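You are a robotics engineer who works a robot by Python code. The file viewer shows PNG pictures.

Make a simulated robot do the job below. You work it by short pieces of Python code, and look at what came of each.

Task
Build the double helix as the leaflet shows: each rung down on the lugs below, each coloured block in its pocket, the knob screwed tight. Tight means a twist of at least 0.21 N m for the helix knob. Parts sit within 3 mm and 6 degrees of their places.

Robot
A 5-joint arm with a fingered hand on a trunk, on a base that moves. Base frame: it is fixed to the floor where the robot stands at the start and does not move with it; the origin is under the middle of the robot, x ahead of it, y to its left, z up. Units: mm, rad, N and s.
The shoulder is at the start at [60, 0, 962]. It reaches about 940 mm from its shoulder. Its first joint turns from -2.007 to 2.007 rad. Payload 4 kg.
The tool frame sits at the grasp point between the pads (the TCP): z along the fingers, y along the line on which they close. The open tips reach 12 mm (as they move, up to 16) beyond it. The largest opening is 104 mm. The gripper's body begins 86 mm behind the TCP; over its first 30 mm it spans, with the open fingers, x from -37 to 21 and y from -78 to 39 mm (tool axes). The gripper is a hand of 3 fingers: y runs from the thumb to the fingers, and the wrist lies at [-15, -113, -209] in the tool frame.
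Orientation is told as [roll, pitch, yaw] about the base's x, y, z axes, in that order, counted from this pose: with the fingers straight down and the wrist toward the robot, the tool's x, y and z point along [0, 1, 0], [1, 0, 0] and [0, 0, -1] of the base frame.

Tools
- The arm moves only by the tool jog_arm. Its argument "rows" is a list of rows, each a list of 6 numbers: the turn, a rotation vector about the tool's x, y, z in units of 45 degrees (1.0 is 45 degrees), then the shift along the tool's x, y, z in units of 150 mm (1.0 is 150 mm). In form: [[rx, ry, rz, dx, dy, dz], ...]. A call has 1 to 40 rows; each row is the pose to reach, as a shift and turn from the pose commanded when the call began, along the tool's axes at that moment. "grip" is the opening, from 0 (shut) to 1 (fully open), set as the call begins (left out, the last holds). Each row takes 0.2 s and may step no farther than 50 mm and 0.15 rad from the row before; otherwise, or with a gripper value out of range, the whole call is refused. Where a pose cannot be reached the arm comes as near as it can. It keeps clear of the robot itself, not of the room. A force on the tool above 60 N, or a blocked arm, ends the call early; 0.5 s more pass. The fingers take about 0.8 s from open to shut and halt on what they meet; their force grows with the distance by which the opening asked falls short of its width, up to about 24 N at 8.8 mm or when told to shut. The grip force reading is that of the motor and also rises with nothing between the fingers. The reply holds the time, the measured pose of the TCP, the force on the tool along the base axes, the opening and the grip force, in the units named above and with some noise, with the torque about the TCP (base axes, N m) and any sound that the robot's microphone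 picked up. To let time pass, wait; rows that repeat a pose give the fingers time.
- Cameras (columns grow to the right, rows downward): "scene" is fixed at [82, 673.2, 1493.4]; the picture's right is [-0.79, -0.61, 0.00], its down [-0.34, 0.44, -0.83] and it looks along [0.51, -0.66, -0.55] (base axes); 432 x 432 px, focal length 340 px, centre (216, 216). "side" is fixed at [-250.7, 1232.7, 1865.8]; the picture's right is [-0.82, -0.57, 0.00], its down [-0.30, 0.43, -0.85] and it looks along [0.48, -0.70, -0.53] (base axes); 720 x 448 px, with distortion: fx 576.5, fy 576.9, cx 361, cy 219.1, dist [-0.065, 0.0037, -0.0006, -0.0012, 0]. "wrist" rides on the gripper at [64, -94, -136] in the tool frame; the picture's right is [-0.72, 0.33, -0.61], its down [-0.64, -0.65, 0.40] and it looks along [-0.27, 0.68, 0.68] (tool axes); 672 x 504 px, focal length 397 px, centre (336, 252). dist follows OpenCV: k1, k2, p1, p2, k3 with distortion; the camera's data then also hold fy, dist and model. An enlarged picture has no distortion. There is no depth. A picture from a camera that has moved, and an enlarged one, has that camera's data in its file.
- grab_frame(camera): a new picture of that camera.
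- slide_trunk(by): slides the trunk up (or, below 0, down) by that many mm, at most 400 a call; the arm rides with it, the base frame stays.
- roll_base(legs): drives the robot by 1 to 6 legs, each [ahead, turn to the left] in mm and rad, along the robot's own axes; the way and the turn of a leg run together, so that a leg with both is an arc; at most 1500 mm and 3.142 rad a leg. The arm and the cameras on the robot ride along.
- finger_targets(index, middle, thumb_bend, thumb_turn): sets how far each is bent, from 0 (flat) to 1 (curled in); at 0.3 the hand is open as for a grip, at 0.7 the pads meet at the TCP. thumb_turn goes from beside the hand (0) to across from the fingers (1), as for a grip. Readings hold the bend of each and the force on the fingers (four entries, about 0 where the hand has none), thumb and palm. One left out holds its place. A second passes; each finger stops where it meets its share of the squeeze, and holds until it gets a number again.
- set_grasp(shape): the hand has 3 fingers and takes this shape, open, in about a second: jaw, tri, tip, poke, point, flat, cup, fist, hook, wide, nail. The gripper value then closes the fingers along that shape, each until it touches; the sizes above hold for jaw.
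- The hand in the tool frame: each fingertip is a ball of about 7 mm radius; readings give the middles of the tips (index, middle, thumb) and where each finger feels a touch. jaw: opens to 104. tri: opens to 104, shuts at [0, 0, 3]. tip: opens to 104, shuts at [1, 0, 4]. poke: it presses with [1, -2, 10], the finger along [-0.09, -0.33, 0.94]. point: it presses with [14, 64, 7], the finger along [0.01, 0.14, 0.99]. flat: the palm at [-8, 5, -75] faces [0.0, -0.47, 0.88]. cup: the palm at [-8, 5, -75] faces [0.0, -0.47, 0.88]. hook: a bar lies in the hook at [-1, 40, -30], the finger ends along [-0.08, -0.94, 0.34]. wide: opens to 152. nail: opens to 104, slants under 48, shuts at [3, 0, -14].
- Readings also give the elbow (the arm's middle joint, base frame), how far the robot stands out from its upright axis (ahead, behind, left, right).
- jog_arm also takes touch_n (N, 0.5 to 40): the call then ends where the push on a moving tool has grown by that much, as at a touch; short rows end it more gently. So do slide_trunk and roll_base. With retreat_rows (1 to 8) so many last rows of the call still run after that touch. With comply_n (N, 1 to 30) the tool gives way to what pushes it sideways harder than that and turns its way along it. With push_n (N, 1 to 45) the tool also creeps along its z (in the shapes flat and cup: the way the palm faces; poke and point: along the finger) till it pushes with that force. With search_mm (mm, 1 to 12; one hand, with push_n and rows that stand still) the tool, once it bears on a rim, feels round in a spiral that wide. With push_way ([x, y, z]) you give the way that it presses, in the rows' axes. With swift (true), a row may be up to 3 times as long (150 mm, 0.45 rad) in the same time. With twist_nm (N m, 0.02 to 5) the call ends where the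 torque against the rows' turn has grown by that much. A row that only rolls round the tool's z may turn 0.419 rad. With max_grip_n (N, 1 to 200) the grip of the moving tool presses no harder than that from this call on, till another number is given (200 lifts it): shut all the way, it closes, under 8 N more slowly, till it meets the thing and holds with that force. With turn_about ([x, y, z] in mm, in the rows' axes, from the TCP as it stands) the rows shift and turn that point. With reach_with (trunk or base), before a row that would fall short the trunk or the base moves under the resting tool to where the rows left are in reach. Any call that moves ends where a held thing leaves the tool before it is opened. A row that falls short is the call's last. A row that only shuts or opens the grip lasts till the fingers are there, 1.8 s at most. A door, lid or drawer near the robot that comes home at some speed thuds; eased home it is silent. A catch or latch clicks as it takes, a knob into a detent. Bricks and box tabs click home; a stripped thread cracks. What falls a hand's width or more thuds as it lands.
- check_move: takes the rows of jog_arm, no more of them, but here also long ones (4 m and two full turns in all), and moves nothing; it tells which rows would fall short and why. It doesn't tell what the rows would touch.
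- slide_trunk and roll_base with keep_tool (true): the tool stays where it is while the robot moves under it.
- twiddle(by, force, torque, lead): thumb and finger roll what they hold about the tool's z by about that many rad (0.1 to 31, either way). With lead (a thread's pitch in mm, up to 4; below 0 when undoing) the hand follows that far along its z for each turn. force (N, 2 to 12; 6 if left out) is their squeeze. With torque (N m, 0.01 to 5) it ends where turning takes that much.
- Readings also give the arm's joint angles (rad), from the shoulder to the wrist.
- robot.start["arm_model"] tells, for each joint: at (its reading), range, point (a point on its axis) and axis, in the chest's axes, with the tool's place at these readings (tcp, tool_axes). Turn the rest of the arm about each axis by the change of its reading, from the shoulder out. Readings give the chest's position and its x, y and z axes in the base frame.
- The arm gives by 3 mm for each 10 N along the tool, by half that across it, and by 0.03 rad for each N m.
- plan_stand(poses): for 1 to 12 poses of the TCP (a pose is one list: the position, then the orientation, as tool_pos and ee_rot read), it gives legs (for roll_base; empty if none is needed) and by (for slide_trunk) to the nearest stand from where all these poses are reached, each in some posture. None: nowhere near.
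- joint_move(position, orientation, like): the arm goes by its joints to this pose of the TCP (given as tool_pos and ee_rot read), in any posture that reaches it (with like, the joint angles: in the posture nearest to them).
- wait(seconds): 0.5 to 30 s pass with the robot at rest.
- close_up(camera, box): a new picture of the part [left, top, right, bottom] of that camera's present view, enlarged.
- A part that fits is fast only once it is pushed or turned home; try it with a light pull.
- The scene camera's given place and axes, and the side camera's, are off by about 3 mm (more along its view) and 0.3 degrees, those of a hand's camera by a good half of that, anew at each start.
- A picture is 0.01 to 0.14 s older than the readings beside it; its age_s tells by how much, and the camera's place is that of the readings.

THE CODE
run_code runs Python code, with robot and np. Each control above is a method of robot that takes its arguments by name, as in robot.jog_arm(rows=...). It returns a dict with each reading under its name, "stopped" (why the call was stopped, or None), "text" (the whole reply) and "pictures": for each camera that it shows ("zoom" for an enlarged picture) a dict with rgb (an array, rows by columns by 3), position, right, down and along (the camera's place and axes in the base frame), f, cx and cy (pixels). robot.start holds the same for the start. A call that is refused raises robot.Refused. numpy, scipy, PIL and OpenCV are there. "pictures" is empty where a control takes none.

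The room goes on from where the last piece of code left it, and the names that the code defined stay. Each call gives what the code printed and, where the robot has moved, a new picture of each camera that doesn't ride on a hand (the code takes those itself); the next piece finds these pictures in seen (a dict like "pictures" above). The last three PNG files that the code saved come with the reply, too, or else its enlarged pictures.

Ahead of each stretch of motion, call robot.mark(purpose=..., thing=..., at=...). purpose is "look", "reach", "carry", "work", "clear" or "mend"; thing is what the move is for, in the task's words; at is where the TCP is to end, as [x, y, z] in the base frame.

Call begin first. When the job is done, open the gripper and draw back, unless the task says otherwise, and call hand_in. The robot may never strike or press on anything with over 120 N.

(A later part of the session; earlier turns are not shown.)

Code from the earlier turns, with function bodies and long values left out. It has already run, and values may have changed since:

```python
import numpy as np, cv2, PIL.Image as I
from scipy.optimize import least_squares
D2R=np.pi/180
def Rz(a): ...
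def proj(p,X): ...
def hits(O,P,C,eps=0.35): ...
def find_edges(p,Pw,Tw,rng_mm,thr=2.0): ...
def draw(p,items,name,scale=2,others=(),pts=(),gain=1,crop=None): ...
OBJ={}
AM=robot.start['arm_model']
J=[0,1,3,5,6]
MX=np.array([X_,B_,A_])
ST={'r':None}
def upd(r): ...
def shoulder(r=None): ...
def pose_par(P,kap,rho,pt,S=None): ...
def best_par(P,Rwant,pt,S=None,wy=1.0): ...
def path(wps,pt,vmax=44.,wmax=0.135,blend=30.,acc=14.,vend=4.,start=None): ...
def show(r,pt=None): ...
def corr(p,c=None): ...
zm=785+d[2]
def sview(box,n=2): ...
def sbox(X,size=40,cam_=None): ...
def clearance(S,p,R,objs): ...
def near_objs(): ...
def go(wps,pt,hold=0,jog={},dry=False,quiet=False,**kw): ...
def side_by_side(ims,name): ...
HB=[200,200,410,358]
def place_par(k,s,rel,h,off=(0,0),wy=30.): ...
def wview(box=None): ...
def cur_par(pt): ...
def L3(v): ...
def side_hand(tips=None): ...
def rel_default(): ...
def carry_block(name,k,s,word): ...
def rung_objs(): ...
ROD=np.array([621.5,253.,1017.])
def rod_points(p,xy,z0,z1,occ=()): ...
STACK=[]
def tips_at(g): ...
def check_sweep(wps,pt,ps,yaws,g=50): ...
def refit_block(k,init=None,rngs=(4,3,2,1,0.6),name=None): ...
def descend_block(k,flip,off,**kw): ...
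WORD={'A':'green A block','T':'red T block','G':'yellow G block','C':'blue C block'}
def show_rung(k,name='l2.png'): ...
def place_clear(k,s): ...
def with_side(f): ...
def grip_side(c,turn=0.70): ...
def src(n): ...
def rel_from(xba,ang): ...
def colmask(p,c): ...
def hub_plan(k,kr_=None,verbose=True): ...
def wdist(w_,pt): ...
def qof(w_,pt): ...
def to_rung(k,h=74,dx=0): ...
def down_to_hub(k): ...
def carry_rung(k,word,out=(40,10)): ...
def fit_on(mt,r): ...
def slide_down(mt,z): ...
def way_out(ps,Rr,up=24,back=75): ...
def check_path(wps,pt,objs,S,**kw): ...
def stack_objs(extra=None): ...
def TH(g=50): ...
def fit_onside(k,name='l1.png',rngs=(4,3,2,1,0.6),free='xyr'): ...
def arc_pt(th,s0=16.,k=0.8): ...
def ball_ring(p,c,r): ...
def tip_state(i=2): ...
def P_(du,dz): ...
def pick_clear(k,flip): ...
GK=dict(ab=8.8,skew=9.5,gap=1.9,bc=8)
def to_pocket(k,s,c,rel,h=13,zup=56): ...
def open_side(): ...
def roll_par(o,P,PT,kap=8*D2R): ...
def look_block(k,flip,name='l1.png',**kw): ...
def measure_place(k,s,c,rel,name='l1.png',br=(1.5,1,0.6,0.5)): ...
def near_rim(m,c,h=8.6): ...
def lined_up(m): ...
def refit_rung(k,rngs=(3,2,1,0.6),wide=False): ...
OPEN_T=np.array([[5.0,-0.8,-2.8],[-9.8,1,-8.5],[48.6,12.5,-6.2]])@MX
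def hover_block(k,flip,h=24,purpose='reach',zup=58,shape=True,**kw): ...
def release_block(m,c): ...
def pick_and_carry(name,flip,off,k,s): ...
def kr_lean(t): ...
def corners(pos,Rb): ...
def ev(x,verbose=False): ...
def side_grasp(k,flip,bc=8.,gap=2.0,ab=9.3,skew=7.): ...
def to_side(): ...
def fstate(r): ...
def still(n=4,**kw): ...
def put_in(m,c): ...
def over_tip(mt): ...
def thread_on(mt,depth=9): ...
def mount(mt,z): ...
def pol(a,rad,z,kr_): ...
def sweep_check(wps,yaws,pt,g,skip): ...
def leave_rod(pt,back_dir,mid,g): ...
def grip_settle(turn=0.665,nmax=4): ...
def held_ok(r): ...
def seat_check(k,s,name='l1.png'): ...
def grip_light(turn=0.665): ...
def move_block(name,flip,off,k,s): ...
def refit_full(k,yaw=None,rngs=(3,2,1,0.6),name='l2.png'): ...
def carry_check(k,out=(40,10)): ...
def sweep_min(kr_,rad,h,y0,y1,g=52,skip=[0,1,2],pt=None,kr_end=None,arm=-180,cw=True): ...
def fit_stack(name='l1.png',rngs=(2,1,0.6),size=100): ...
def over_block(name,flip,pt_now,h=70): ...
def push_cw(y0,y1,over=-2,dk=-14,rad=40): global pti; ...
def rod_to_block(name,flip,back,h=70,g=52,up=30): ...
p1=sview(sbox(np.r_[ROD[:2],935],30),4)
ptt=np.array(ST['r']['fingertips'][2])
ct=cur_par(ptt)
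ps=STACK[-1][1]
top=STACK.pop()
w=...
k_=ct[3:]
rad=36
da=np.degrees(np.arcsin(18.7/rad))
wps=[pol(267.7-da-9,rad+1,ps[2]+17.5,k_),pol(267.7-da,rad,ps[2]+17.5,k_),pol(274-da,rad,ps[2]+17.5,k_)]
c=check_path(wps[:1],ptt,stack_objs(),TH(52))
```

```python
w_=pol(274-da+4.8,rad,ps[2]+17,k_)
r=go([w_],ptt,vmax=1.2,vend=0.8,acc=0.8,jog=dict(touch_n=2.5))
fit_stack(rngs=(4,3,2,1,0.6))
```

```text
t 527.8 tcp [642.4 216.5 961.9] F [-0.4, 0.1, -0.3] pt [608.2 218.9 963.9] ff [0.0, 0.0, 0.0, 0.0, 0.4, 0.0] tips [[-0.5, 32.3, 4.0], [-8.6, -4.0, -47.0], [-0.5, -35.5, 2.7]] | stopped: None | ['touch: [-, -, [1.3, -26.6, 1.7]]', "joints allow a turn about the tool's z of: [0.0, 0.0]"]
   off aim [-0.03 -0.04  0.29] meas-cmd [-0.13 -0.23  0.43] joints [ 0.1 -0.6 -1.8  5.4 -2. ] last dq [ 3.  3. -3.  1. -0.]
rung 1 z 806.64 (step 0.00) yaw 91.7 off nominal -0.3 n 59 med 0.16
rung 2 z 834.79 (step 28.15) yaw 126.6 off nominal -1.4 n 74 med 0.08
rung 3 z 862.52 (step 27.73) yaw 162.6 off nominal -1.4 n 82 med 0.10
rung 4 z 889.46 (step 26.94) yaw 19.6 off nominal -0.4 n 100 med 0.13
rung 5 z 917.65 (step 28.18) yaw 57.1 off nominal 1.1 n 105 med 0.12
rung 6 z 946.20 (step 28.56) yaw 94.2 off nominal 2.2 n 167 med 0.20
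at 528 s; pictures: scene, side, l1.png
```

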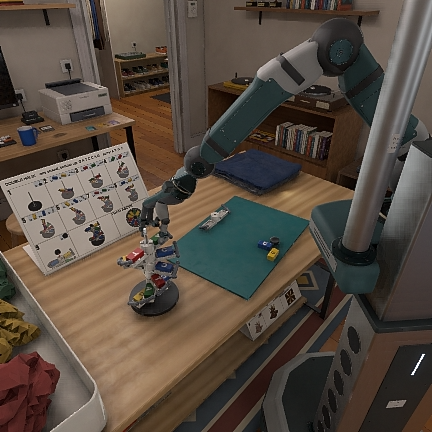

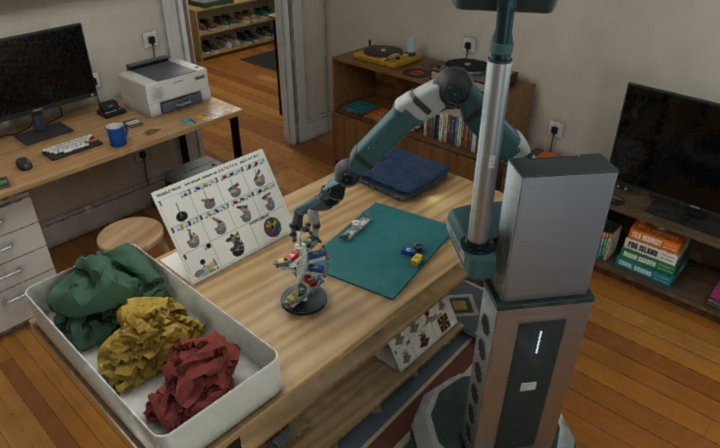

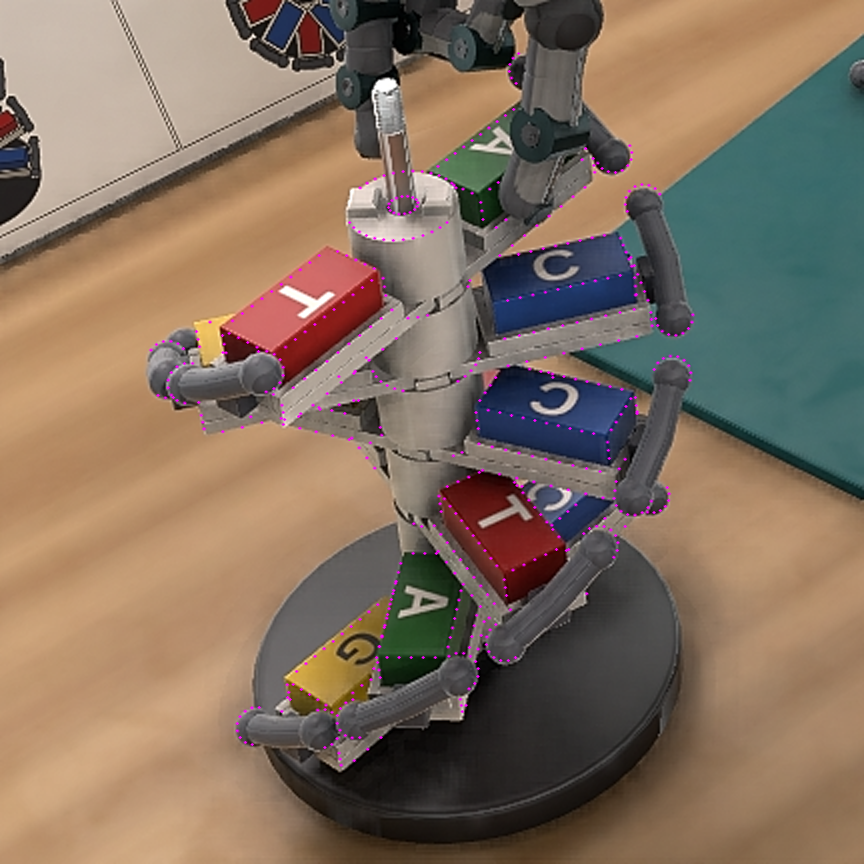

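```python
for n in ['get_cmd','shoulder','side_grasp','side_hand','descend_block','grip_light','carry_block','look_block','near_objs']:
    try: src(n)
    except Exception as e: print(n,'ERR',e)
for k in ('G4','C4'):
    refit_block(k)
    for f in (0,1):
        P,R,pt=side_grasp(k,f,**GK); tg,_=best_par(P,R,pt); print(k,f,clearance(side_hand(OPEN_T),P-R@pt,R,rung_objs()),'rho %.0f'%np.degrees(tg[4]))
print(OBJ.get('knob'))
p1=corr(sview(sbox(np.array([468,-120,zm+8]),50),3)); I.fromarray(draw(p1,[],None,2,gain=1.5)).save('l1.png')
```

```text
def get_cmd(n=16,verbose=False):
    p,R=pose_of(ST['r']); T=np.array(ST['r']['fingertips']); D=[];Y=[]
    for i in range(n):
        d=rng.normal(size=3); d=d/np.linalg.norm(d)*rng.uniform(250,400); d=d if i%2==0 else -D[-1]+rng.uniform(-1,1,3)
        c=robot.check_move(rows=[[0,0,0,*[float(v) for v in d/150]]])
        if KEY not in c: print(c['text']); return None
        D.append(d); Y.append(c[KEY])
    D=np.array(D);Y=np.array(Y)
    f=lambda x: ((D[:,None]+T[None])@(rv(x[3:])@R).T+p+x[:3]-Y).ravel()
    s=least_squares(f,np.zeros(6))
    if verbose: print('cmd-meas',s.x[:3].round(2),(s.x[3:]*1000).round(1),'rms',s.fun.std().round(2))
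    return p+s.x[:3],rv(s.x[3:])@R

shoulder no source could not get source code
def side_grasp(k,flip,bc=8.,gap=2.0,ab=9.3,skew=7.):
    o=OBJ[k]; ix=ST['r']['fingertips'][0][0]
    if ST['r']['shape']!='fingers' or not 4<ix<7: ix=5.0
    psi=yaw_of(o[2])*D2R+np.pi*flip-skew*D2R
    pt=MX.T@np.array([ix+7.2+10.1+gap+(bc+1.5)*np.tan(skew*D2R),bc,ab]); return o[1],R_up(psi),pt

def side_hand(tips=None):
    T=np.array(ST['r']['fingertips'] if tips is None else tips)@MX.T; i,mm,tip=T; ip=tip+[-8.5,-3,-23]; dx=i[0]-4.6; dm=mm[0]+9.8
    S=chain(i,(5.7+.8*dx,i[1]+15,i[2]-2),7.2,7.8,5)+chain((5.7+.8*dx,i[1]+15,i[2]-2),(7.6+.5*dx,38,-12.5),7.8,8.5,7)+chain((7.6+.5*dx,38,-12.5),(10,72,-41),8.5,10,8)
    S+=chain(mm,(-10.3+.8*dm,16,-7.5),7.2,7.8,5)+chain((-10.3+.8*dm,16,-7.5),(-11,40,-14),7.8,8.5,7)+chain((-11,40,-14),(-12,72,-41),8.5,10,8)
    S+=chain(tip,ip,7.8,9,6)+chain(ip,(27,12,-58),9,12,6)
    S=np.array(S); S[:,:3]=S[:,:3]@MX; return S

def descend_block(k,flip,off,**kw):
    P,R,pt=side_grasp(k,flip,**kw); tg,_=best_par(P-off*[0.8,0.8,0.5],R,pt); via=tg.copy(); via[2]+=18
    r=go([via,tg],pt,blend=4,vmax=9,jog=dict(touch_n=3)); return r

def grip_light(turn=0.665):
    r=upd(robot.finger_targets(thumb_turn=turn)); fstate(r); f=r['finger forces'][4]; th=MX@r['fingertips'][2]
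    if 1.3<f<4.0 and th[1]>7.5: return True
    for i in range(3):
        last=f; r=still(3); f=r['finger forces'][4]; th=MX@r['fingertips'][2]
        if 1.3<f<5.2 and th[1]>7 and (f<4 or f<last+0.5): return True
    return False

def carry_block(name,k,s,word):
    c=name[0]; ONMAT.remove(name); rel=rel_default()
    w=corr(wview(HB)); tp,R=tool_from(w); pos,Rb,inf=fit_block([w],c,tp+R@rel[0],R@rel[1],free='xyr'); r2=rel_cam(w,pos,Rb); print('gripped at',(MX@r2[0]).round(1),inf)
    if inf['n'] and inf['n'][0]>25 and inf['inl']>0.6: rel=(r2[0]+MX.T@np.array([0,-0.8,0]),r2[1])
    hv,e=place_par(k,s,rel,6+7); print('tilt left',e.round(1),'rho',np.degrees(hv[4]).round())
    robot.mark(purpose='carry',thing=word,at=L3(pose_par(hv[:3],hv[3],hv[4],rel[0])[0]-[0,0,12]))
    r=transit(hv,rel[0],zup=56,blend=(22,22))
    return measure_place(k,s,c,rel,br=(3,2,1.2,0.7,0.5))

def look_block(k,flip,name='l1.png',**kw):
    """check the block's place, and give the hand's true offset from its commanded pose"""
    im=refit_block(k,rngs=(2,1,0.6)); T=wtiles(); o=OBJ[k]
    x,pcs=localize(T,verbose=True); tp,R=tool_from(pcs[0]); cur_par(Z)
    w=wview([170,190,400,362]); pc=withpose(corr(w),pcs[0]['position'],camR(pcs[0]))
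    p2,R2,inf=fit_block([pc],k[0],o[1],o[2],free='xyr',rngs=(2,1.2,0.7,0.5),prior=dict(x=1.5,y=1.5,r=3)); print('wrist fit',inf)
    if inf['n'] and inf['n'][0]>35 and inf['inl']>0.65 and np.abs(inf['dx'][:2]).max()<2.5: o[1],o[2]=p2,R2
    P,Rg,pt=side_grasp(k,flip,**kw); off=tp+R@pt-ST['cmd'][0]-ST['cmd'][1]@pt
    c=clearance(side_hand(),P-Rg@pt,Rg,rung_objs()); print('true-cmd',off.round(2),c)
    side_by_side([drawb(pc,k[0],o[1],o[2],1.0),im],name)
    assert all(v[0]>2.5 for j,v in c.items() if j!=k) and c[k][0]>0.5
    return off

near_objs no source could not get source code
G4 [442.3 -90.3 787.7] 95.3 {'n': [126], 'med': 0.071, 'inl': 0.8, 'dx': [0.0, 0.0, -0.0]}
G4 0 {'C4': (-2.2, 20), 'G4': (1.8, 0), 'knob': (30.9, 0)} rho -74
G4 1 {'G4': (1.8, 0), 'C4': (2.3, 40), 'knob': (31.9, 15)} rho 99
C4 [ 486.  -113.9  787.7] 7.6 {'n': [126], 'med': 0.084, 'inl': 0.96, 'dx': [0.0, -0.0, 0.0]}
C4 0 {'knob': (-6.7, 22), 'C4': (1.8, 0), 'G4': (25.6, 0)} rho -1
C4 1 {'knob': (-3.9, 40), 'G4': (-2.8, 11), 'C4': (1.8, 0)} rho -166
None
at 528 s; pictures: l1.png
```

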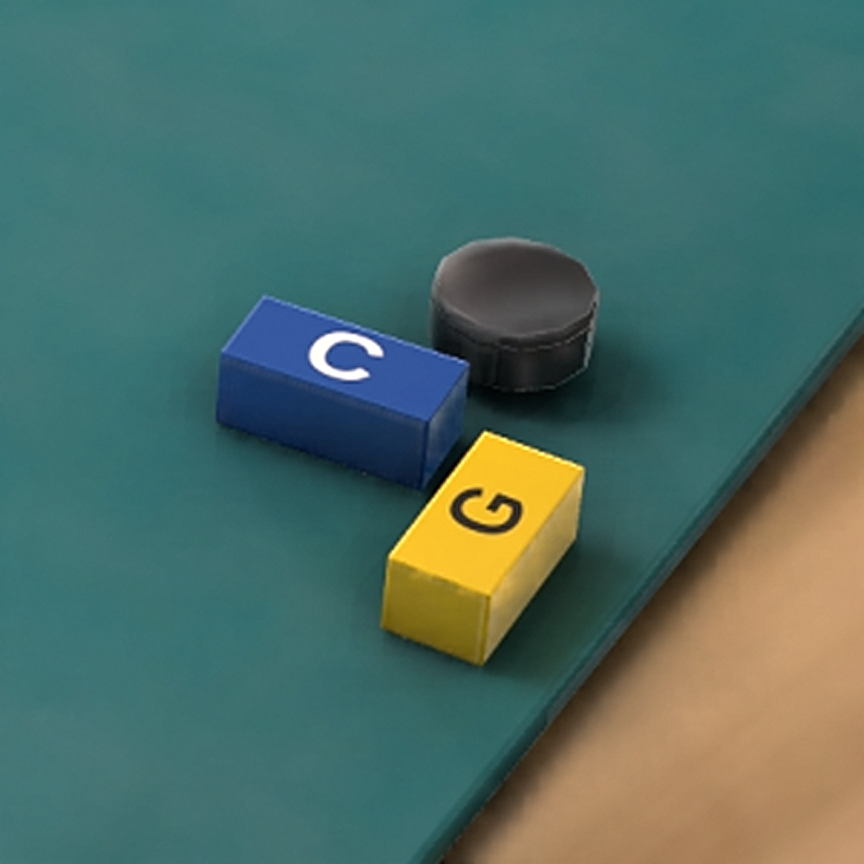

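```python
print(near_objs()['knob']); print(np.array(AM['range'])[J])
def knob_pts(p,pos,rad,H,yaw):
    a=yaw*D2R+np.arange(12)*np.pi/6; V=np.c_[rad*np.cos(a),rad*np.sin(a)]; P=[];T=[]; cam=p['position']-pos
    for i in range(12):
        A,B=V[i],V[(i+1)%12]; n=(A+B)/2; front=n@(cam[:2]-n)>0
        for t in (0.25,0.5,0.75):
            P.append(np.r_[A+(B-A)*t,0 if front else H]); T.append(np.r_[(B-A)/np.linalg.norm(B-A),0])
        n0=(V[i-1]+A)/2; f0=n0@(cam[:2]-n0)>0
        if f0!=front:
            for t in (0.3,0.5,0.7): P.append(np.r_[A,H*t]); T.append([0,0,1.])
    return np.array(P)+pos,np.array(T)
def fit_knob(V,pos,rad=16.6,H=16.,yaw=0.,free=(0,1,3,4,5),rngs=(3,2,1,0.6),mask=None):
    x0=np.r_[pos,rad,H,yaw]; free=list(free)
    for rg in rngs:
        obs=[]
        for p in V:
            P,T=knob_pts(p,x0[:3],*x0[3:]); keep=np.ones(len(P),bool) if mask is None else mask(p,P)
            q,n,ok,w,ppm=find_edges(p,P,T,rg); ok&=keep; obs.append((p,ok,q,n,w/ppm,len(P)))
        def res(d):
            x=x0.copy(); x[free]+=d; out=[]
            for p,ok,q,n,w,N in obs:
                P,T=knob_pts(p,x[:3],*x[3:])
                if len(P)!=N: P=knob_pts(p,x0[:3],*x0[3:])[0]
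                out.append((((proj(p,P)-q)*n).sum(1)*w)[ok])
            r=np.concatenate(out); f=max(0.12,rg*0.25); return np.r_[np.sign(r)*f*np.sqrt(np.log1p((r/f)**2)),d*0.03]
        d=least_squares(res,np.zeros(len(free)),diff_step=None).x; r=res(d); x0[free]+=d
    return x0,len(r),np.median(np.abs(r))
def draw_knob(p,x,k=2,gain=1.5):
    im=draw(p,[],None,k,gain=gain)
    for u,v in proj(p,knob_pts(p,x[:3],*x[3:])[0])*k: cv2.circle(im,(int((u-.5)*16),int((v-.5)*16)),24,(255,0,255),-1,cv2.LINE_AA,4)
    return im
pk=corr(sview(sbox(np.array([471,-154,zm+8]),28),4))
mk=lambda p,P:~hits([('box',np.array([-21,-11,0.]),np.array([21,11,17.]))],(P-OBJ['C4'][1])@OBJ['C4'][2],(p['position']-OBJ['C4'][1])@OBJ['C4'][2],0)
res_=[fit_knob([pk],np.array([471,-154,zm]),yaw=y,mask=mk) for y in (0,8,15,22)]
for x,n,md in res_: print(x.round(2),n,round(md,3))
KN=min(res_,key=lambda t:t[2])[0]
I.fromarray(draw_knob(pk,KN)).save('l1.png')
```

```text
['knob', array([ 471.17926902, -154.32796457,  787.67464183]), array([[1., 0., 0.],
       [0., 1., 0.],
       [0., 0., 1.]])]
[[-1.95477  1.95477]
 [-0.31416  2.70526]
 [ 0.03491  2.56563]
 [-2.00713  2.00713]
 [-3.00197  3.00197]]
[ 472.98 -155.98  787.67   15.43   14.31    5.42] 41 0.07
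[ 472.99 -155.99  787.67   15.43   14.31    5.5 ] 41 0.072
[ 473.21 -156.57  787.67   16.01   13.42   16.04] 42 0.082
[ 472.73 -156.02  787.67   15.09   14.81   31.34] 42 0.083
at 528 s; pictures: l1.png
```

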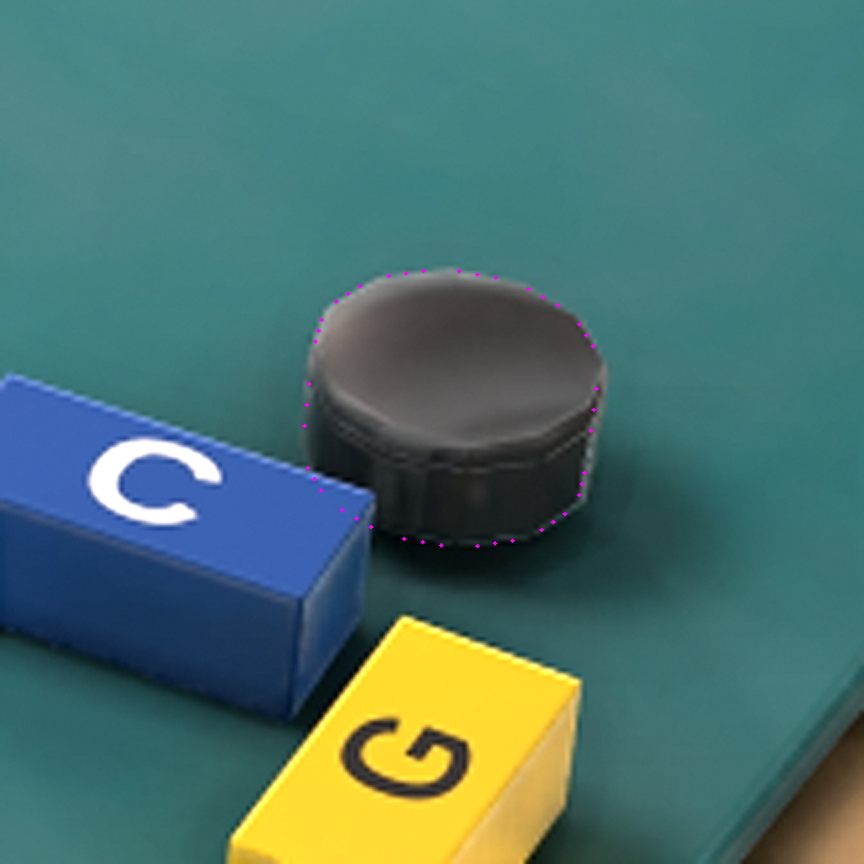

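```python
def objs_without(*ks):
    d=rung_objs()
    for k in ks: d.pop(k,None)
    return d
for bc in (8,9.5,11):
    for gap in (1.9,3.5):
        kw=dict(GK); kw.update(bc=bc,gap=gap); P,R,pt=side_grasp('G4',1,**kw); print('G4',bc,gap,clearance(side_hand(OPEN_T),P-R@pt,R,rung_objs()))
for bc in (8,10,12):
    for gap in (1.9,4,6):
        for skew in (9.5,15):
            kw=dict(GK); kw.update(bc=bc,gap=gap,skew=skew); P,R,pt=side_grasp('C4',1,**kw); tg,_=best_par(P,R,pt); print('C4',bc,gap,skew,clearance(side_hand(OPEN_T),P-R@pt,R,objs_without('G4')),'rho %.0f'%np.degrees(tg[4]))
place_clear('R7',1); place_clear('R7',-1)
```

```text
G4 8 1.9 {'G4': (1.8, 0), 'C4': (2.3, 40), 'knob': (31.9, 15)}
G4 8 3.5 {'G4': (0.9, 41), 'C4': (2.6, 40), 'knob': (33.2, 15)}
G4 9.5 1.9 {'G4': (1.8, 0), 'C4': (3.8, 40), 'knob': (32.5, 15)}
G4 9.5 3.5 {'G4': (0.9, 41), 'C4': (4.2, 40), 'knob': (33.9, 15)}
G4 11 1.9 {'G4': (1.8, 0), 'C4': (5.3, 40), 'knob': (33.2, 16)}
G4 11 3.5 {'G4': (0.9, 41), 'C4': (5.7, 40), 'knob': (34.5, 16)}
C4 8 1.9 9.5 {'knob': (-3.9, 40), 'C4': (1.8, 0)} rho -166
C4 8 1.9 15 {'knob': (-3.3, 40), 'C4': (0.8, 41), 'R7': (180.7, 20)} rho -161
C4 8 4 9.5 {'knob': (-2.0, 40), 'C4': (0.4, 41)} rho -166
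C4 8 4 15 {'knob': (-1.3, 40), 'C4': (-1.2, 41), 'R7': (180.3, 20)} rho -160
C4 8 6 9.5 {'C4': (-1.4, 41), 'knob': (-0.2, 40)} rho -166
C4 8 6 15 {'C4': (-2.9, 41), 'knob': (0.6, 40), 'R7': (180.0, 20)} rho -160
C4 10 1.9 9.5 {'knob': (-2.7, 40), 'C4': (1.8, 0), 'R7': (182.2, 20)} rho -166
C4 10 1.9 15 {'knob': (-2.3, 40), 'C4': (0.8, 41), 'R7': (178.7, 20)} rho -161
C4 10 4 9.5 {'knob': (-0.8, 40), 'C4': (0.4, 41), 'R7': (182.0, 20)} rho -166
C4 10 4 15 {'C4': (-1.2, 41), 'knob': (-0.3, 40), 'R7': (178.3, 20)} rho -160
C4 10 6 9.5 {'C4': (-1.4, 41), 'knob': (1.0, 40)} rho -166
C4 10 6 15 {'C4': (-2.9, 41), 'knob': (1.6, 40), 'R7': (178.0, 20)} rho -160
C4 12 1.9 9.5 {'knob': (-1.3, 40), 'C4': (1.8, 0), 'R7': (180.1, 20)} rho -166
C4 12 1.9 15 {'knob': (-1.1, 40), 'C4': (0.8, 41), 'R7': (176.6, 20)} rho -161
C4 12 4 9.5 {'C4': (0.4, 41), 'knob': (0.5, 40), 'R7': (180.0, 20)} rho -166
C4 12 4 15 {'C4': (-1.2, 41), 'knob': (0.9, 40), 'R7': (176.2, 20)} rho -160
C4 12 6 9.5 {'C4': (-1.4, 41), 'knob': (2.2, 40), 'R7': (179.8, 20)} rho -166
C4 12 6 15 {'C4': (-2.9, 41), 'knob': (2.8, 40), 'R7': (175.9, 20)} rho -160
at the pocket {} [-0.94  1.12  1.23  0.75 -1.37]
at the pocket {'C4': (172.0, 20), 'knob': (185.3, 24)} [-0.71  0.98  1.52  0.68  1.53]
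at 528 s; pictures: none, as the robot has not moved
```

```python
C=cur_par(ptt); a=C.copy(); a[:3]+=[-4,-0.5,2]
c=check_path([a,a+[0,0,100,0,0]],ptt,stack_objs(),TH(52),blend=1); print(c)
robot.mark(purpose='clear',thing='sixth rung',at=L3(np.array(ST['r']['tool_pos'])+[-4,0,102]))
r=go([a],ptt,vmax=4,vend=2)
r=upd(robot.slide_trunk(by=100)); show(r); print(r['chest position'],shoulder())
fit_stack()
```

```text
{'s5': (1.3, 18, 0, 14), 's4': (22.5, 18, 0, 14), 'rod': (24.4, 18, 0, 14), 's3': (83.3, 0, 5, 14)}
t 528.5 tcp [639.1 216.6 965. ] F [-0.7, -0.1, 0.1] pt [604.9 219.  967. ] ff [0.1, 0.1, 0.1, 0.0, 0.0, 0.0] tips [[-0.5, 32.3, 4.0], [-8.6, -4.0, -47.0], [-0.5, -35.5, 2.7]] | stopped: None | ["joints allow a turn about the tool's z of: [0.0, 0.0]"]
   off aim [0.56 0.27 1.5 ] meas-cmd [0.63 0.21 1.45] joints [ 0.1 -1.2 -4.   6.4 -1.6] last dq [ -3. -11.  16.  -5.   3.]
t 530.2 tcp [ 639.5  217.  1064.1] F [-0.1, -0.6, 0.5] ff [0.0, 0.0, 0.1, 0.0, 0.1, 0.1] tips [[-0.5, 32.3, 4.0], [-8.6, -4.0, -47.0], [-0.5, -35.5, 2.7]] | stopped: None | []
[100.4, -93.1, 1246.5] [ 140.66680794 -137.58138585 1246.60242475]
rung 1 z 806.53 (step 0.00) yaw 91.6 off nominal -0.4 n 64 med 0.16
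rung 2 z 834.77 (step 28.23) yaw 126.4 off nominal -1.6 n 76 med 0.06
rung 3 z 862.47 (step 27.71) yaw 162.4 off nominal -1.6 n 84 med 0.11
rung 4 z 889.50 (step 27.03) yaw 19.5 off nominal -0.5 n 101 med 0.12
rung 5 z 917.71 (step 28.21) yaw 56.9 off nominal 0.9 n 108 med 0.12
rung 6 z 946.25 (step 28.54) yaw 94.0 off nominal 2.0 n 194 med 0.20
at 530 s; pictures: scene, side, l1.png
```

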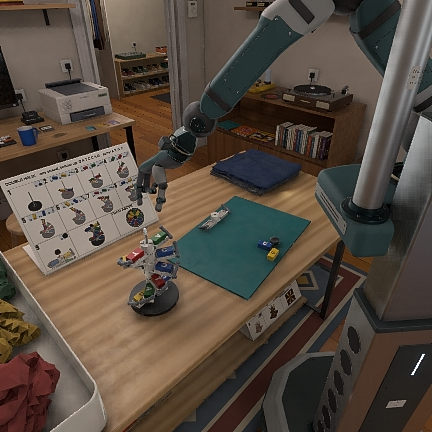

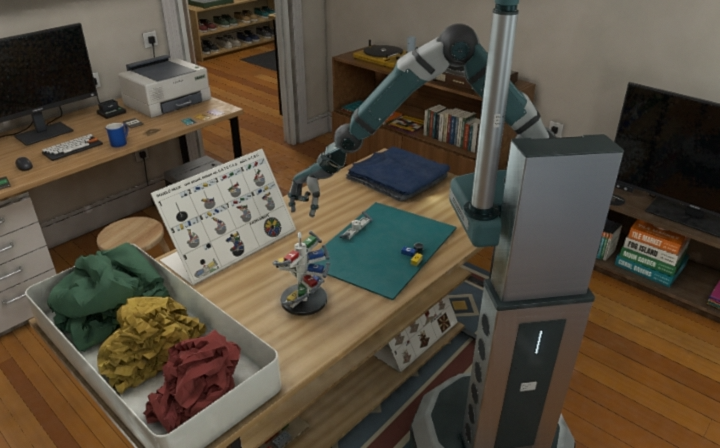

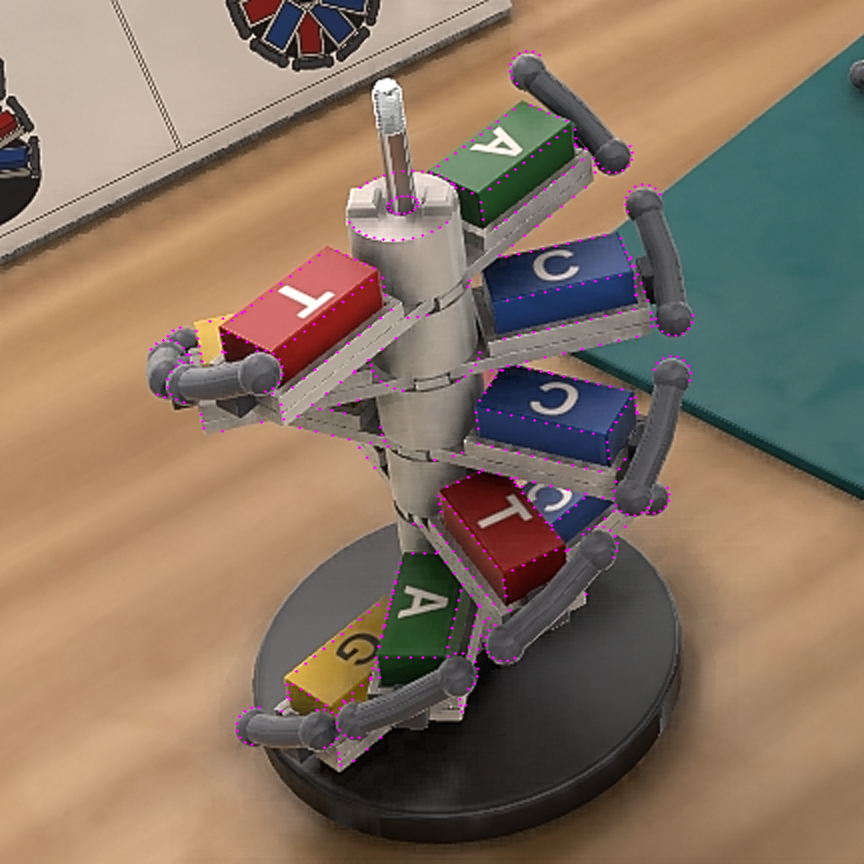

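```python
GK4=dict(GK); GK4.update(bc=9.7)
P,R,pt=side_grasp('G4',1,**GK4); tg,err=best_par(P+[0,0,22],R,pt); b=tg.copy(); b[2]=zm+58
cur_par(pt); c=check_path([b,tg],pt,{**stack_objs(),**rung_objs()},side_hand(OPEN_T),blend=30); print(c,wdist(b,pt))
assert min(v[0] for v in c.values())>8
robot.mark(purpose='reach',thing='yellow block',at=L3(P-R@pt))
to_side()
off=hover_block('G4',1,h=22,**GK4)
```

```text
{'G4': (11.6, 0, 60, 61), 'C4': (15.3, 40, 60, 61), 'knob': (40.6, 40, 60, 61), 's5': (61.3, 40, 15, 61)} 303.4472035219714
t 531.5 tcp [ 638.4  216.9 1063.1] F [-0.01, 0.14, -0.02] ff [0.1, 0.1, 0.0, 0.0, 0.1, 0.0] tips [[-0.5, 23.4, 22.6], [-9.4, 11.2, -29.4], [31.8, -28.6, -22.0]] | stopped: None | []
[0.49, 0.85, 0.49, 0.8]
t 532.8 tcp [ 638.4  216.9 1063.2] F [0.12, -0.12, 0.1] ff [0.0, 0.0, 0.0, 0.0, 0.0, 0.1] tips [[6.4, -0.7, -3.0], [-10.2, 1.7, -10.0], [44.9, 12.2, -4.3]] | stopped: None | []
[0.74, 0.77, 0.78, 0.66]
plan {'G4': (1.1, 41), 'C4': (4.3, 40), 'knob': (33.8, 15)}
t 536.4 tcp [416.2 -78.6 819. ] F [0.1, 0.3, -0.8] pt [442.9 -90.2 810.2] ff [0.0, 0.0, 0.1, 0.0, 0.0, 0.0] tips [[5.2, 0.1, -3.3], [-10.1, 0.1, -9.8], [48.5, 13.4, -6.5]] | stopped: None | ["joints allow a turn about the tool's z of: [0.0, -0.175]"]
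   off aim [0.63 0.09 0.55] meas-cmd [0.8  0.16 1.09] joints [ 0.2 -4.   0.3  2.9 -2.8] last dq [  5.  84. -41. -39.   6.]
G4 [442.3 -90.3 787.7] 95.5 {'n': [97], 'med': 0.065, 'inl': 0.82, 'dx': [0.0, -0.0, 0.2]}
true - read [ 0.27 -0.11  0.12 -0.   -0.02 -0.05] n 42 med 0.026
wrist fit {'n': [53], 'med': 0.011, 'inl': 1.0, 'dx': [-0.0, -0.0, -0.2]}
true-cmd [ 0.65 -0.97  0.56] {'G4': (2.0, 0), 'C4': (3.1, 40), 'knob': (32.7, 15)}
at 536 s; pictures: scene, side, l1.png
```

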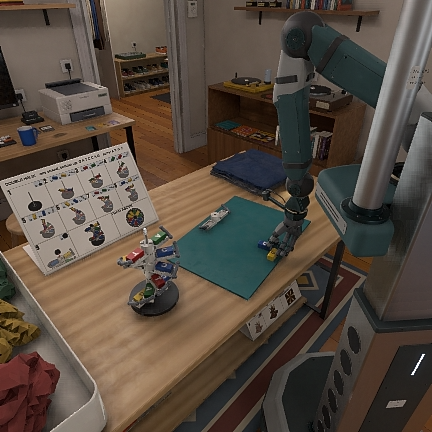

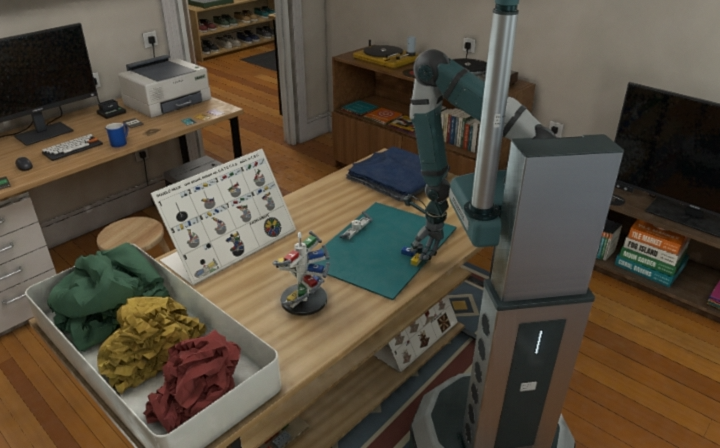

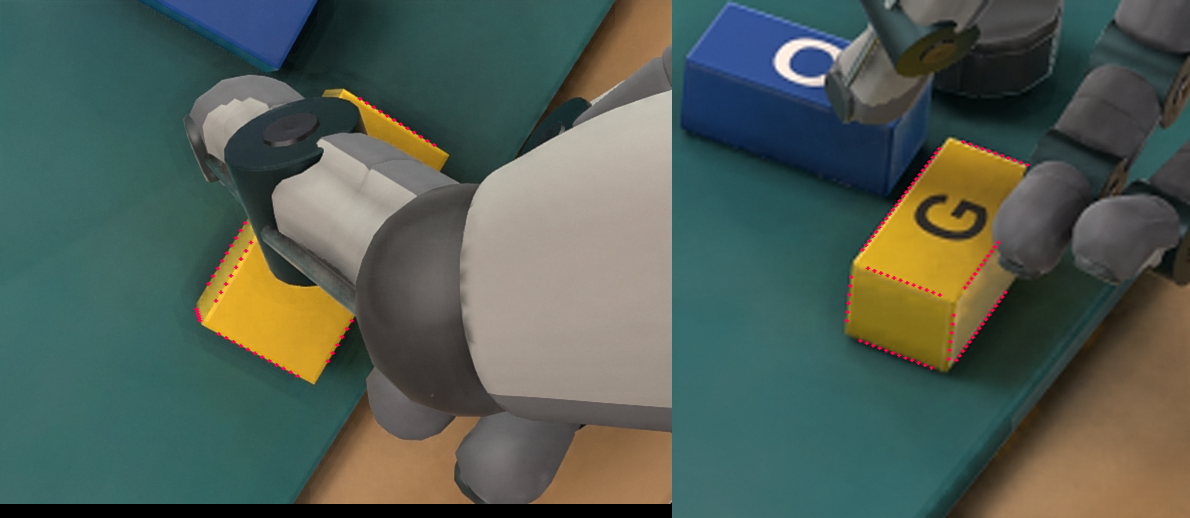

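```python
def move_block2(name,flip,off,k,s,kw):
    r=descend_block(name,flip,off,**kw)
    if r['stopped'] or not grip_light(): print('NOT GRIPPED WELL'); side_by_side([draw(corr(wview(HB)),[],None,1)],'l1.png'); return None
    m=carry_block(name,k,s,WORD[name[0]]); fstate(ST['r'])
    if held_ok(ST['r']) and np.abs(m['e'][:2]).max()<5: m=put_in(m,name[0]); fstate(ST['r'])
    return m
m=move_block2('G4',1,off,'R7',-1,GK4)
```

```text
t 537.8 tcp [416.9 -79.4 794.7] F [-0.4, 0.6, 0.7] pt [442.5 -90.9 785.9] ff [0.0, 0.0, 0.1, 0.0, 0.0, 0.1] tips [[5.2, 0.1, -3.3], [-10.1, 0.1, -9.8], [48.5, 13.4, -6.5]] | stopped: None | ["joints allow a turn about the tool's z of: [0.0, -0.175]"]
   off aim [ 0.67 -1.3  -1.48] meas-cmd [ 0.61 -1.31 -1.46] joints [  6.    5.   -4.   -1.9 -10.2] last dq [ -0.  51. -30. -21.   0.]
  t 538.9 [0.74, 0.76, 0.78, 0.71] ff 2.1 2.1 idx [ 4.5 -0.2 -2.7] th [42.3  9.8 -4.1] touch [[11.2, -2.0, -2.1], [32.8, 9.7, -11.0]]
gripped at [22.3  7.6  9.3] {'n': [60], 'med': 0.109, 'inl': 0.98, 'dx': [-1.8, -1.5, 1.2]}
tilt left [-0.4  0.1 -0. ] rho 89.0
t 541.8 tcp [ 691.4 -173.7  815.4] F [-0.5, 0.1, 0.1] pt [ 712.4 -182.9  805.2] ff [2.0, 0.0, 0.1, 0.1, 2.0, 0.1] tips [[5.9, -1.3, -3.9], [-10.1, 0.1, -9.8], [43.6, 9.0, -5.3]] | stopped: None | ['touch: [[15.2, 9.5, -12.8], -, [35.0, 1.4, -13.1]]', "joints allow a turn about the tool's z of: [0.175, -0.175]"]
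   off aim [ 0.41 -1.8  -0.02] meas-cmd [ 0.39 -1.45  0.14] joints [ 2.7  0.6 -2.   0.8 -3.8] last dq [  0.  62. -43. -18.  -1.]
block in pocket frame: along 2.46 across 1.52 up 14.50 yaw -0.7 roll -5.0 pitch -0.3 | hand [23.7  6.8  8.3] [ 8.7  2.6 -0.1] {'n': [53, 73], 'med': 0.044, 'inl': 0.98, 'dx': [0.4, -0.1, 0.9, 0.0, -1.5, -1.0]} | rung [ 0.02 -0.02  0.02] 103 1.0
  t 541.8 [0.74, 0.76, 0.75, 0.68] ff 2.0 2.0 idx [ 5.9 -1.3 -3.9] th [43.6  9.  -5.3] touch [[15.2, 15.3, -4.5], [35.0, 9.0, -9.6]]
t 542.8 tcp [ 688.5 -169.7  807. ] F [-0.8, -0.7, -0.7] pt [ 711.7 -179.   799.8] ff [2.1, 0.0, 0.0, 0.0, 2.0, 0.1] tips [[5.9, -1.3, -3.9], [-10.1, 0.1, -9.8], [43.6, 9.0, -5.3]] | stopped: None | ['touch: [[15.5, 9.0, -13.8], -, [34.8, 2.4, -13.1]]', "joints allow a turn about the tool's z of: [0.175, -0.175]"]
   off aim [-0.09  0.28 -0.32] meas-cmd [-0.18  0.23 -0.37] joints [-0.5  0.8 -0.3  0.2  1.8] last dq [  -4.  -14.   85. -155.   -8.]
block in pocket frame: along -1.23 across -0.41 up 8.89 yaw -0.1 roll -0.5 pitch 0.3 | hand [23.6  6.8  8.2] [8.6 2.9 0.2] {'n': [47, 63], 'med': 0.057, 'inl': 0.97, 'dx': [0.0, 0.0, 0.1, 0.1, -0.2, 0.4]} | rung [-0.03 -0.01 -0.05] 88 0.99
release height 1.8
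t 543.9 tcp [ 688.7 -172.5  800.9] F [-0.5, -0.5, 0.7] pt [ 711.8 -181.7  793.7] ff [2.5, 0.0, 0.0, 0.1, 2.0, 0.0] tips [[5.8, -1.7, -3.6], [-10.1, 0.1, -9.8], [43.6, 9.0, -5.3]] | stopped: None | ['touch: [[15.2, 8.8, -13.0], -, [35.0, 2.4, -13.0]]', "joints allow a turn about the tool's z of: [0.175, -0.175]"]
   off aim [-0.47 -1.37  0.58] meas-cmd [-0.64 -1.64  0.34] joints [ 2.9 -1.2  1.2  1.9  1.1] last dq [-0. 10. -7. -3.  0.]
block in pocket frame: along 0.17 across -0.15 up 2.54 yaw -1.0 roll -0.5 pitch -0.2 | hand [23.5  6.6  8. ] [7.7 2.8 0.6] {'n': [37, 51], 'med': 0.053, 'inl': 0.94, 'dx': [-0.0, 0.0, 0.2, -0.7, 0.7, 0.8]} | rung [-0.01  0.04 -0.04] 83 1.0
  t 543.9 [0.74, 0.76, 0.75, 0.68] ff 2.5 2.0 idx [ 5.8 -1.7 -3.6] th [43.6  9.  -5.3] touch [[15.2, 14.9, -5.1], [35.0, 9.7, -8.9]]
at 544 s; pictures: scene, side, l1.png
```

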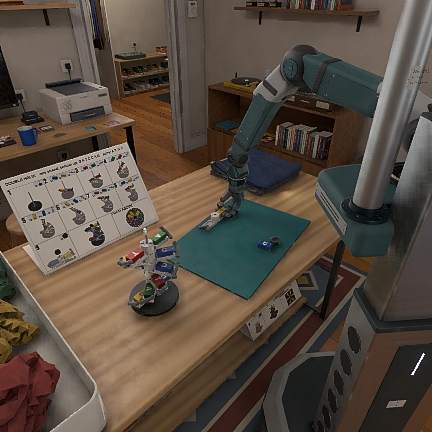

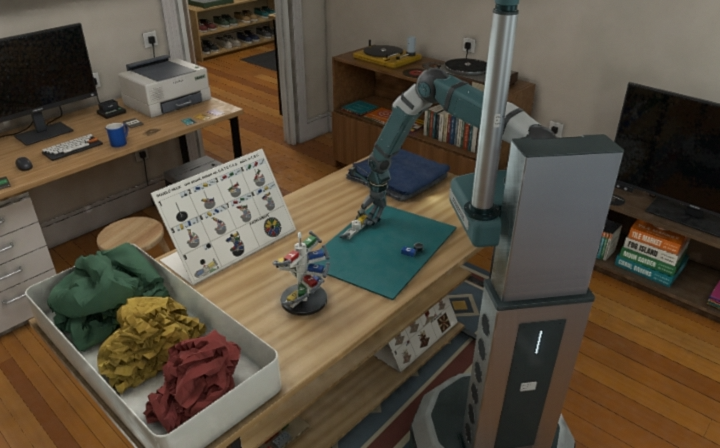

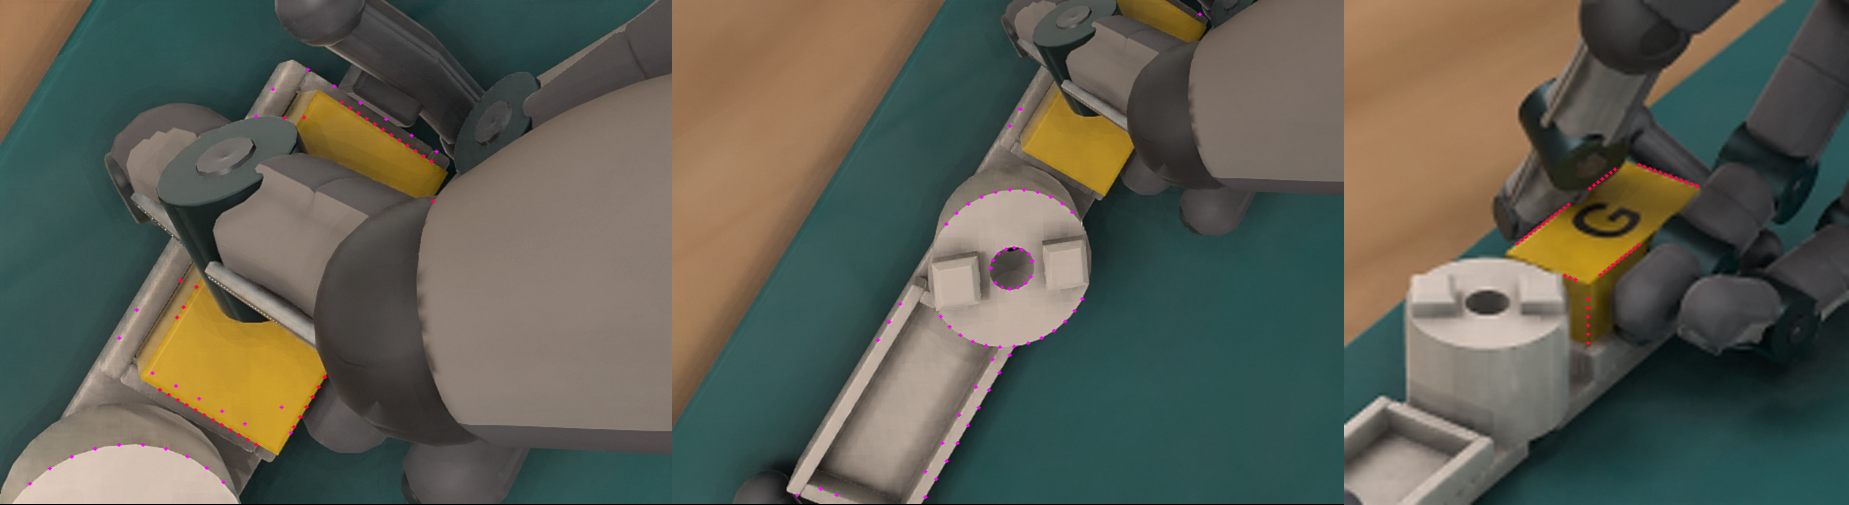

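```python
ok=release_block(m,'G'); print(ok)
refit_block('C4'); refit_rung('R7')
no=near_objs()['knob']; no[1][:2]=[472,-155]; print(near_objs()['knob'][1])
for bc in (11,12,14,16,18,20,22):
    kw=dict(GK); kw.update(bc=bc,gap=2.6); P,R,pt=side_grasp('C4',1,**kw); print(bc,clearance(side_hand(OPEN_T),P-R@pt,R,rung_objs()))
for b in (6.5,8.5,10):
    rel=rel_default(); v=MX@rel[0]; v[1]=b; rel=(MX.T@v,rel[1]); t_,e=place_par('R7',1,rel,2); p,R,_=pose_par(t_[:3],t_[3],t_[4],rel[0])
    T=np.array([[5.5,-1,-3],[-9.8,1,-8],[51,12,-8]])@MX; S=side_hand(T); print(b,v.round(1),[clearance(S[i],p,R,{'R7':OBJ['R7']}) for i in (slice(0,5),slice(5,12),slice(12,20),slice(20,40),slice(40,52))])
```

```text
t 545.2 tcp [ 688.9 -172.4  800.6] F [-0.01, -0.15, 0.4] ff [0.0, 0.0, 0.1, 0.0, 0.0, 0.0] tips [[5.1, -0.6, -3.0], [-10.1, 0.1, -9.8], [54.9, 8.8, -9.7]] | stopped: None | []
[0.74, 0.76, 0.72, 0.56]
True
C4 [ 486.1 -114.   787.7] 7.6 {'n': [126], 'med': 0.113, 'inl': 0.97, 'dx': [0.0, -0.1, -0.0]}
R7 [ 711.5 -139.5  787.7] 94.0 {'n': 90, 'med': 0.045, 'inl': 0.96, 'dx': array([1.43, 0.12, 1.4 ])}
[ 472.         -155.          787.67464183]
11 {'knob': (-1.2, 40), 'C4': (1.7, 41), 'R7': (180.8, 20)}
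12 {'knob': (-0.6, 40), 'C4': (1.7, 41), 'R7': (179.8, 20)}
14 {'knob': (0.8, 40), 'C4': (1.7, 41), 'R7': (177.8, 20)}
16 {'C4': (1.7, 41), 'knob': (2.2, 40), 'R7': (175.8, 20)}
18 {'C4': (1.7, 41), 'knob': (3.8, 40), 'R7': (173.7, 20)}
20 {'C4': (1.7, 41), 'knob': (5.4, 40), 'R7': (171.7, 20)}
22 {'C4': (1.7, 41), 'knob': (7.0, 40), 'R7': (169.7, 20)}
6.5 [24.   6.5  9.3] [{'R7': (2.4, 0)}, {'R7': (4.2, 0)}, {'R7': (8.1, 0)}, {'R7': (16.4, 0)}, {'R7': (10.2, 0)}]
8.5 [24.   8.5  9.3] [{'R7': (2.3, 0)}, {'R7': (4.0, 0)}, {'R7': (8.4, 0)}, {'R7': (16.2, 0)}, {'R7': (10.4, 0)}]
10 [24.  10.   9.3] [{'R7': (2.3, 0)}, {'R7': (4.0, 0)}, {'R7': (8.6, 0)}, {'R7': (16.0, 0)}, {'R7': (10.6, 0)}]
at 545 s; pictures: scene, side, 5237_zoom.png, 5238_zoom.png, 5239_zoom.png
```

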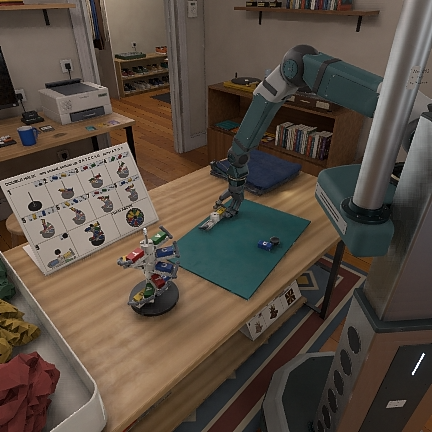

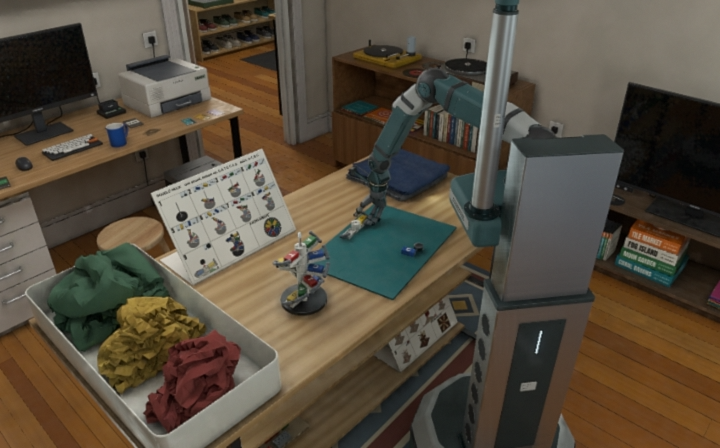

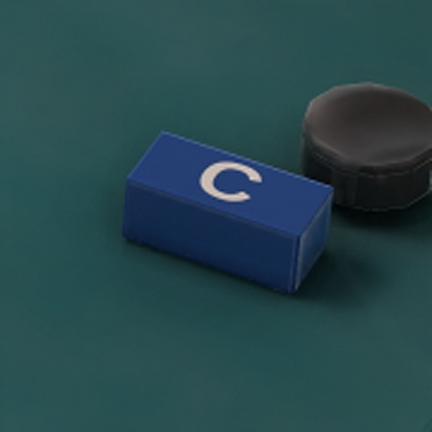

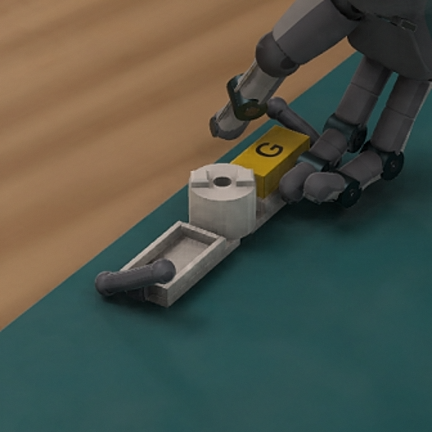

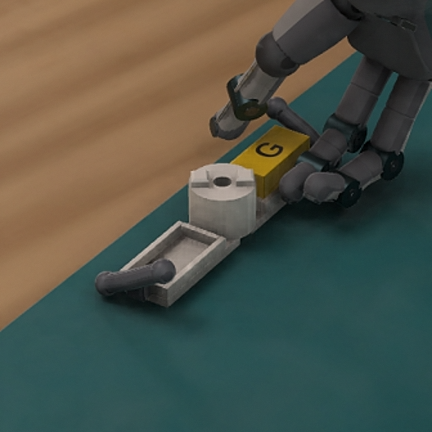

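```python
GKh=dict(GK); GKh.update(bc=18,gap=2.5)
off=hover_block('C4',1,h=22,**GKh)
show_rung('R7')
```

```text
plan {'C4': (1.7, 41), 'knob': (3.7, 40), 'R7': (173.8, 20)}
Traceback (most recent call last):
  File "code231", line 2, in <module>
    off=hover_block('C4',1,h=22,**GKh)
  File "code150", line 8, in hover_block
    r=go(wps,pt,blend=bl)
  File "code29", line 12, in go
    q0=q_of(ST['r']); r=upd(robot.jog_arm(rows=rows,**jog)); ST['cmd']=get_cmd(); ST['cmd_t']=r['t']
                            ~~~~~~~~~~~~~^^^^^^^^^^^^^^^^^
Refused: the rows must be a list of 1 to 40 entries
at 545 s; pictures: scene, side
```

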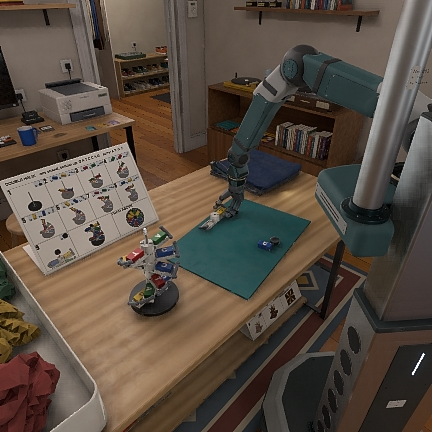

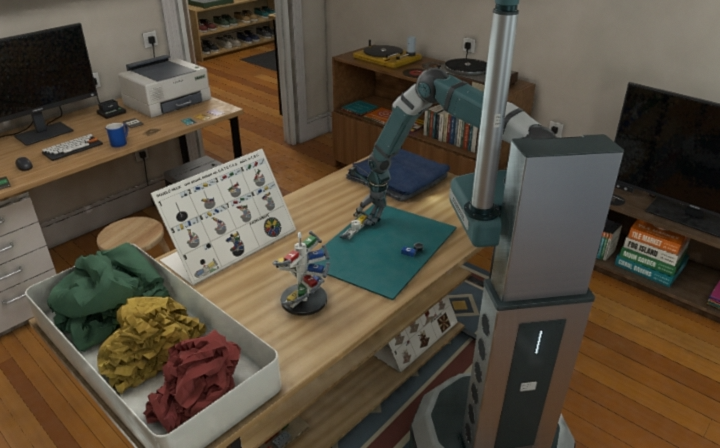

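```python
import inspect
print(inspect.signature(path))
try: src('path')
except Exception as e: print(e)
P,R,pt=side_grasp('C4',1,**GKh); tg,err=best_par(P+[0,0,22],R,pt); cur=cur_par(pt); a=cur.copy(); a[2]=zm+58; b=tg.copy(); b[2]=zm+58
print(np.degrees(cur[3:]),np.degrees(tg[3:]),len(path([a,b,tg],pt,start=cur,blend=[22,30])))
```

```text
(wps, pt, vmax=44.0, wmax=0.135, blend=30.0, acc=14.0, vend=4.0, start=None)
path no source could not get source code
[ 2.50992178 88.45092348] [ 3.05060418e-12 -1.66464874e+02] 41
at 545 s; pictures: none, as the robot has not moved
```

```python
robot.mark(purpose='reach',thing='blue block',at=L3(P-R@pt))
r=go([a,b,tg],pt,blend=[22,30],wmax=0.144)
if np.abs((np.array(r['fingertips'])-OPEN_T)@MX.T).max()>2.6:
    r=upd(robot.finger_targets(index=0.745,middle=0.76,thumb_bend=0.78,thumb_turn=0.55)); show(r); print(r['bend'])
off=look_block('C4',1,**GKh)
show_rung('R7')
```

```text
t 553.3 tcp [506.  -87.  818.8] F [0.6, 0.2, 0.4] pt [ 487.  -114.5  810. ] ff [0.0, 0.0, 0.0, 0.0, 0.1, 0.0] tips [[5.1, -0.6, -3.0], [-10.1, 0.1, -9.8], [52.2, 4.7, -9.4]] | stopped: None | ["joints allow a turn about the tool's z of: [0.0, 0.0]"]
   off aim [ 0.94 -0.53  0.36] meas-cmd [ 1.14 -0.99  0.46] joints [ 3.5 -1.  -3.5  6.3 -2.1] last dq [ -2.  76. -32. -44. -27.]
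t 554.2 tcp [506.1 -86.9 818.7] F [-0.14, -0.03, 0.32] ff [0.0, 0.1, 0.0, 0.1, 0.0, 0.0] tips [[5.1, -0.6, -3.0], [-10.1, 0.1, -9.8], [48.7, 13.7, -5.5]] | stopped: None | []
[0.74, 0.76, 0.78, 0.62]
C4 [ 486.1 -113.1  787.7] 8.8 {'n': [9], 'med': 0.099, 'inl': 0.92, 'dx': [0.0, 0.9, 1.2]}
   weak fit
true - read [ 0.16 -0.16  0.42 -0.01 -0.   -0.  ] n 23 med 0.035
wrist fit {'n': [53], 'med': 0.02, 'inl': 1.0, 'dx': [-0.0, 0.0, 0.1]}
true-cmd [ 0.66 -1.45 -0.04] {'C4': (1.5, 41), 'knob': (2.9, 40), 'R7': (172.9, 20)}
R7 [ 711.6 -139.4  787.7] 94.2 {'n': 107, 'med': 0.062, 'inl': 0.94, 'dx': array([0.09, 0.04, 0.14])}
  block -1 G height/tilts off the seat {'n': [72], 'med': 0.018, 'inl': 0.93, 'dx': [1.2, -0.5, 0.1]}
at 554 s; pictures: scene, side, l1.png, l2.png
```

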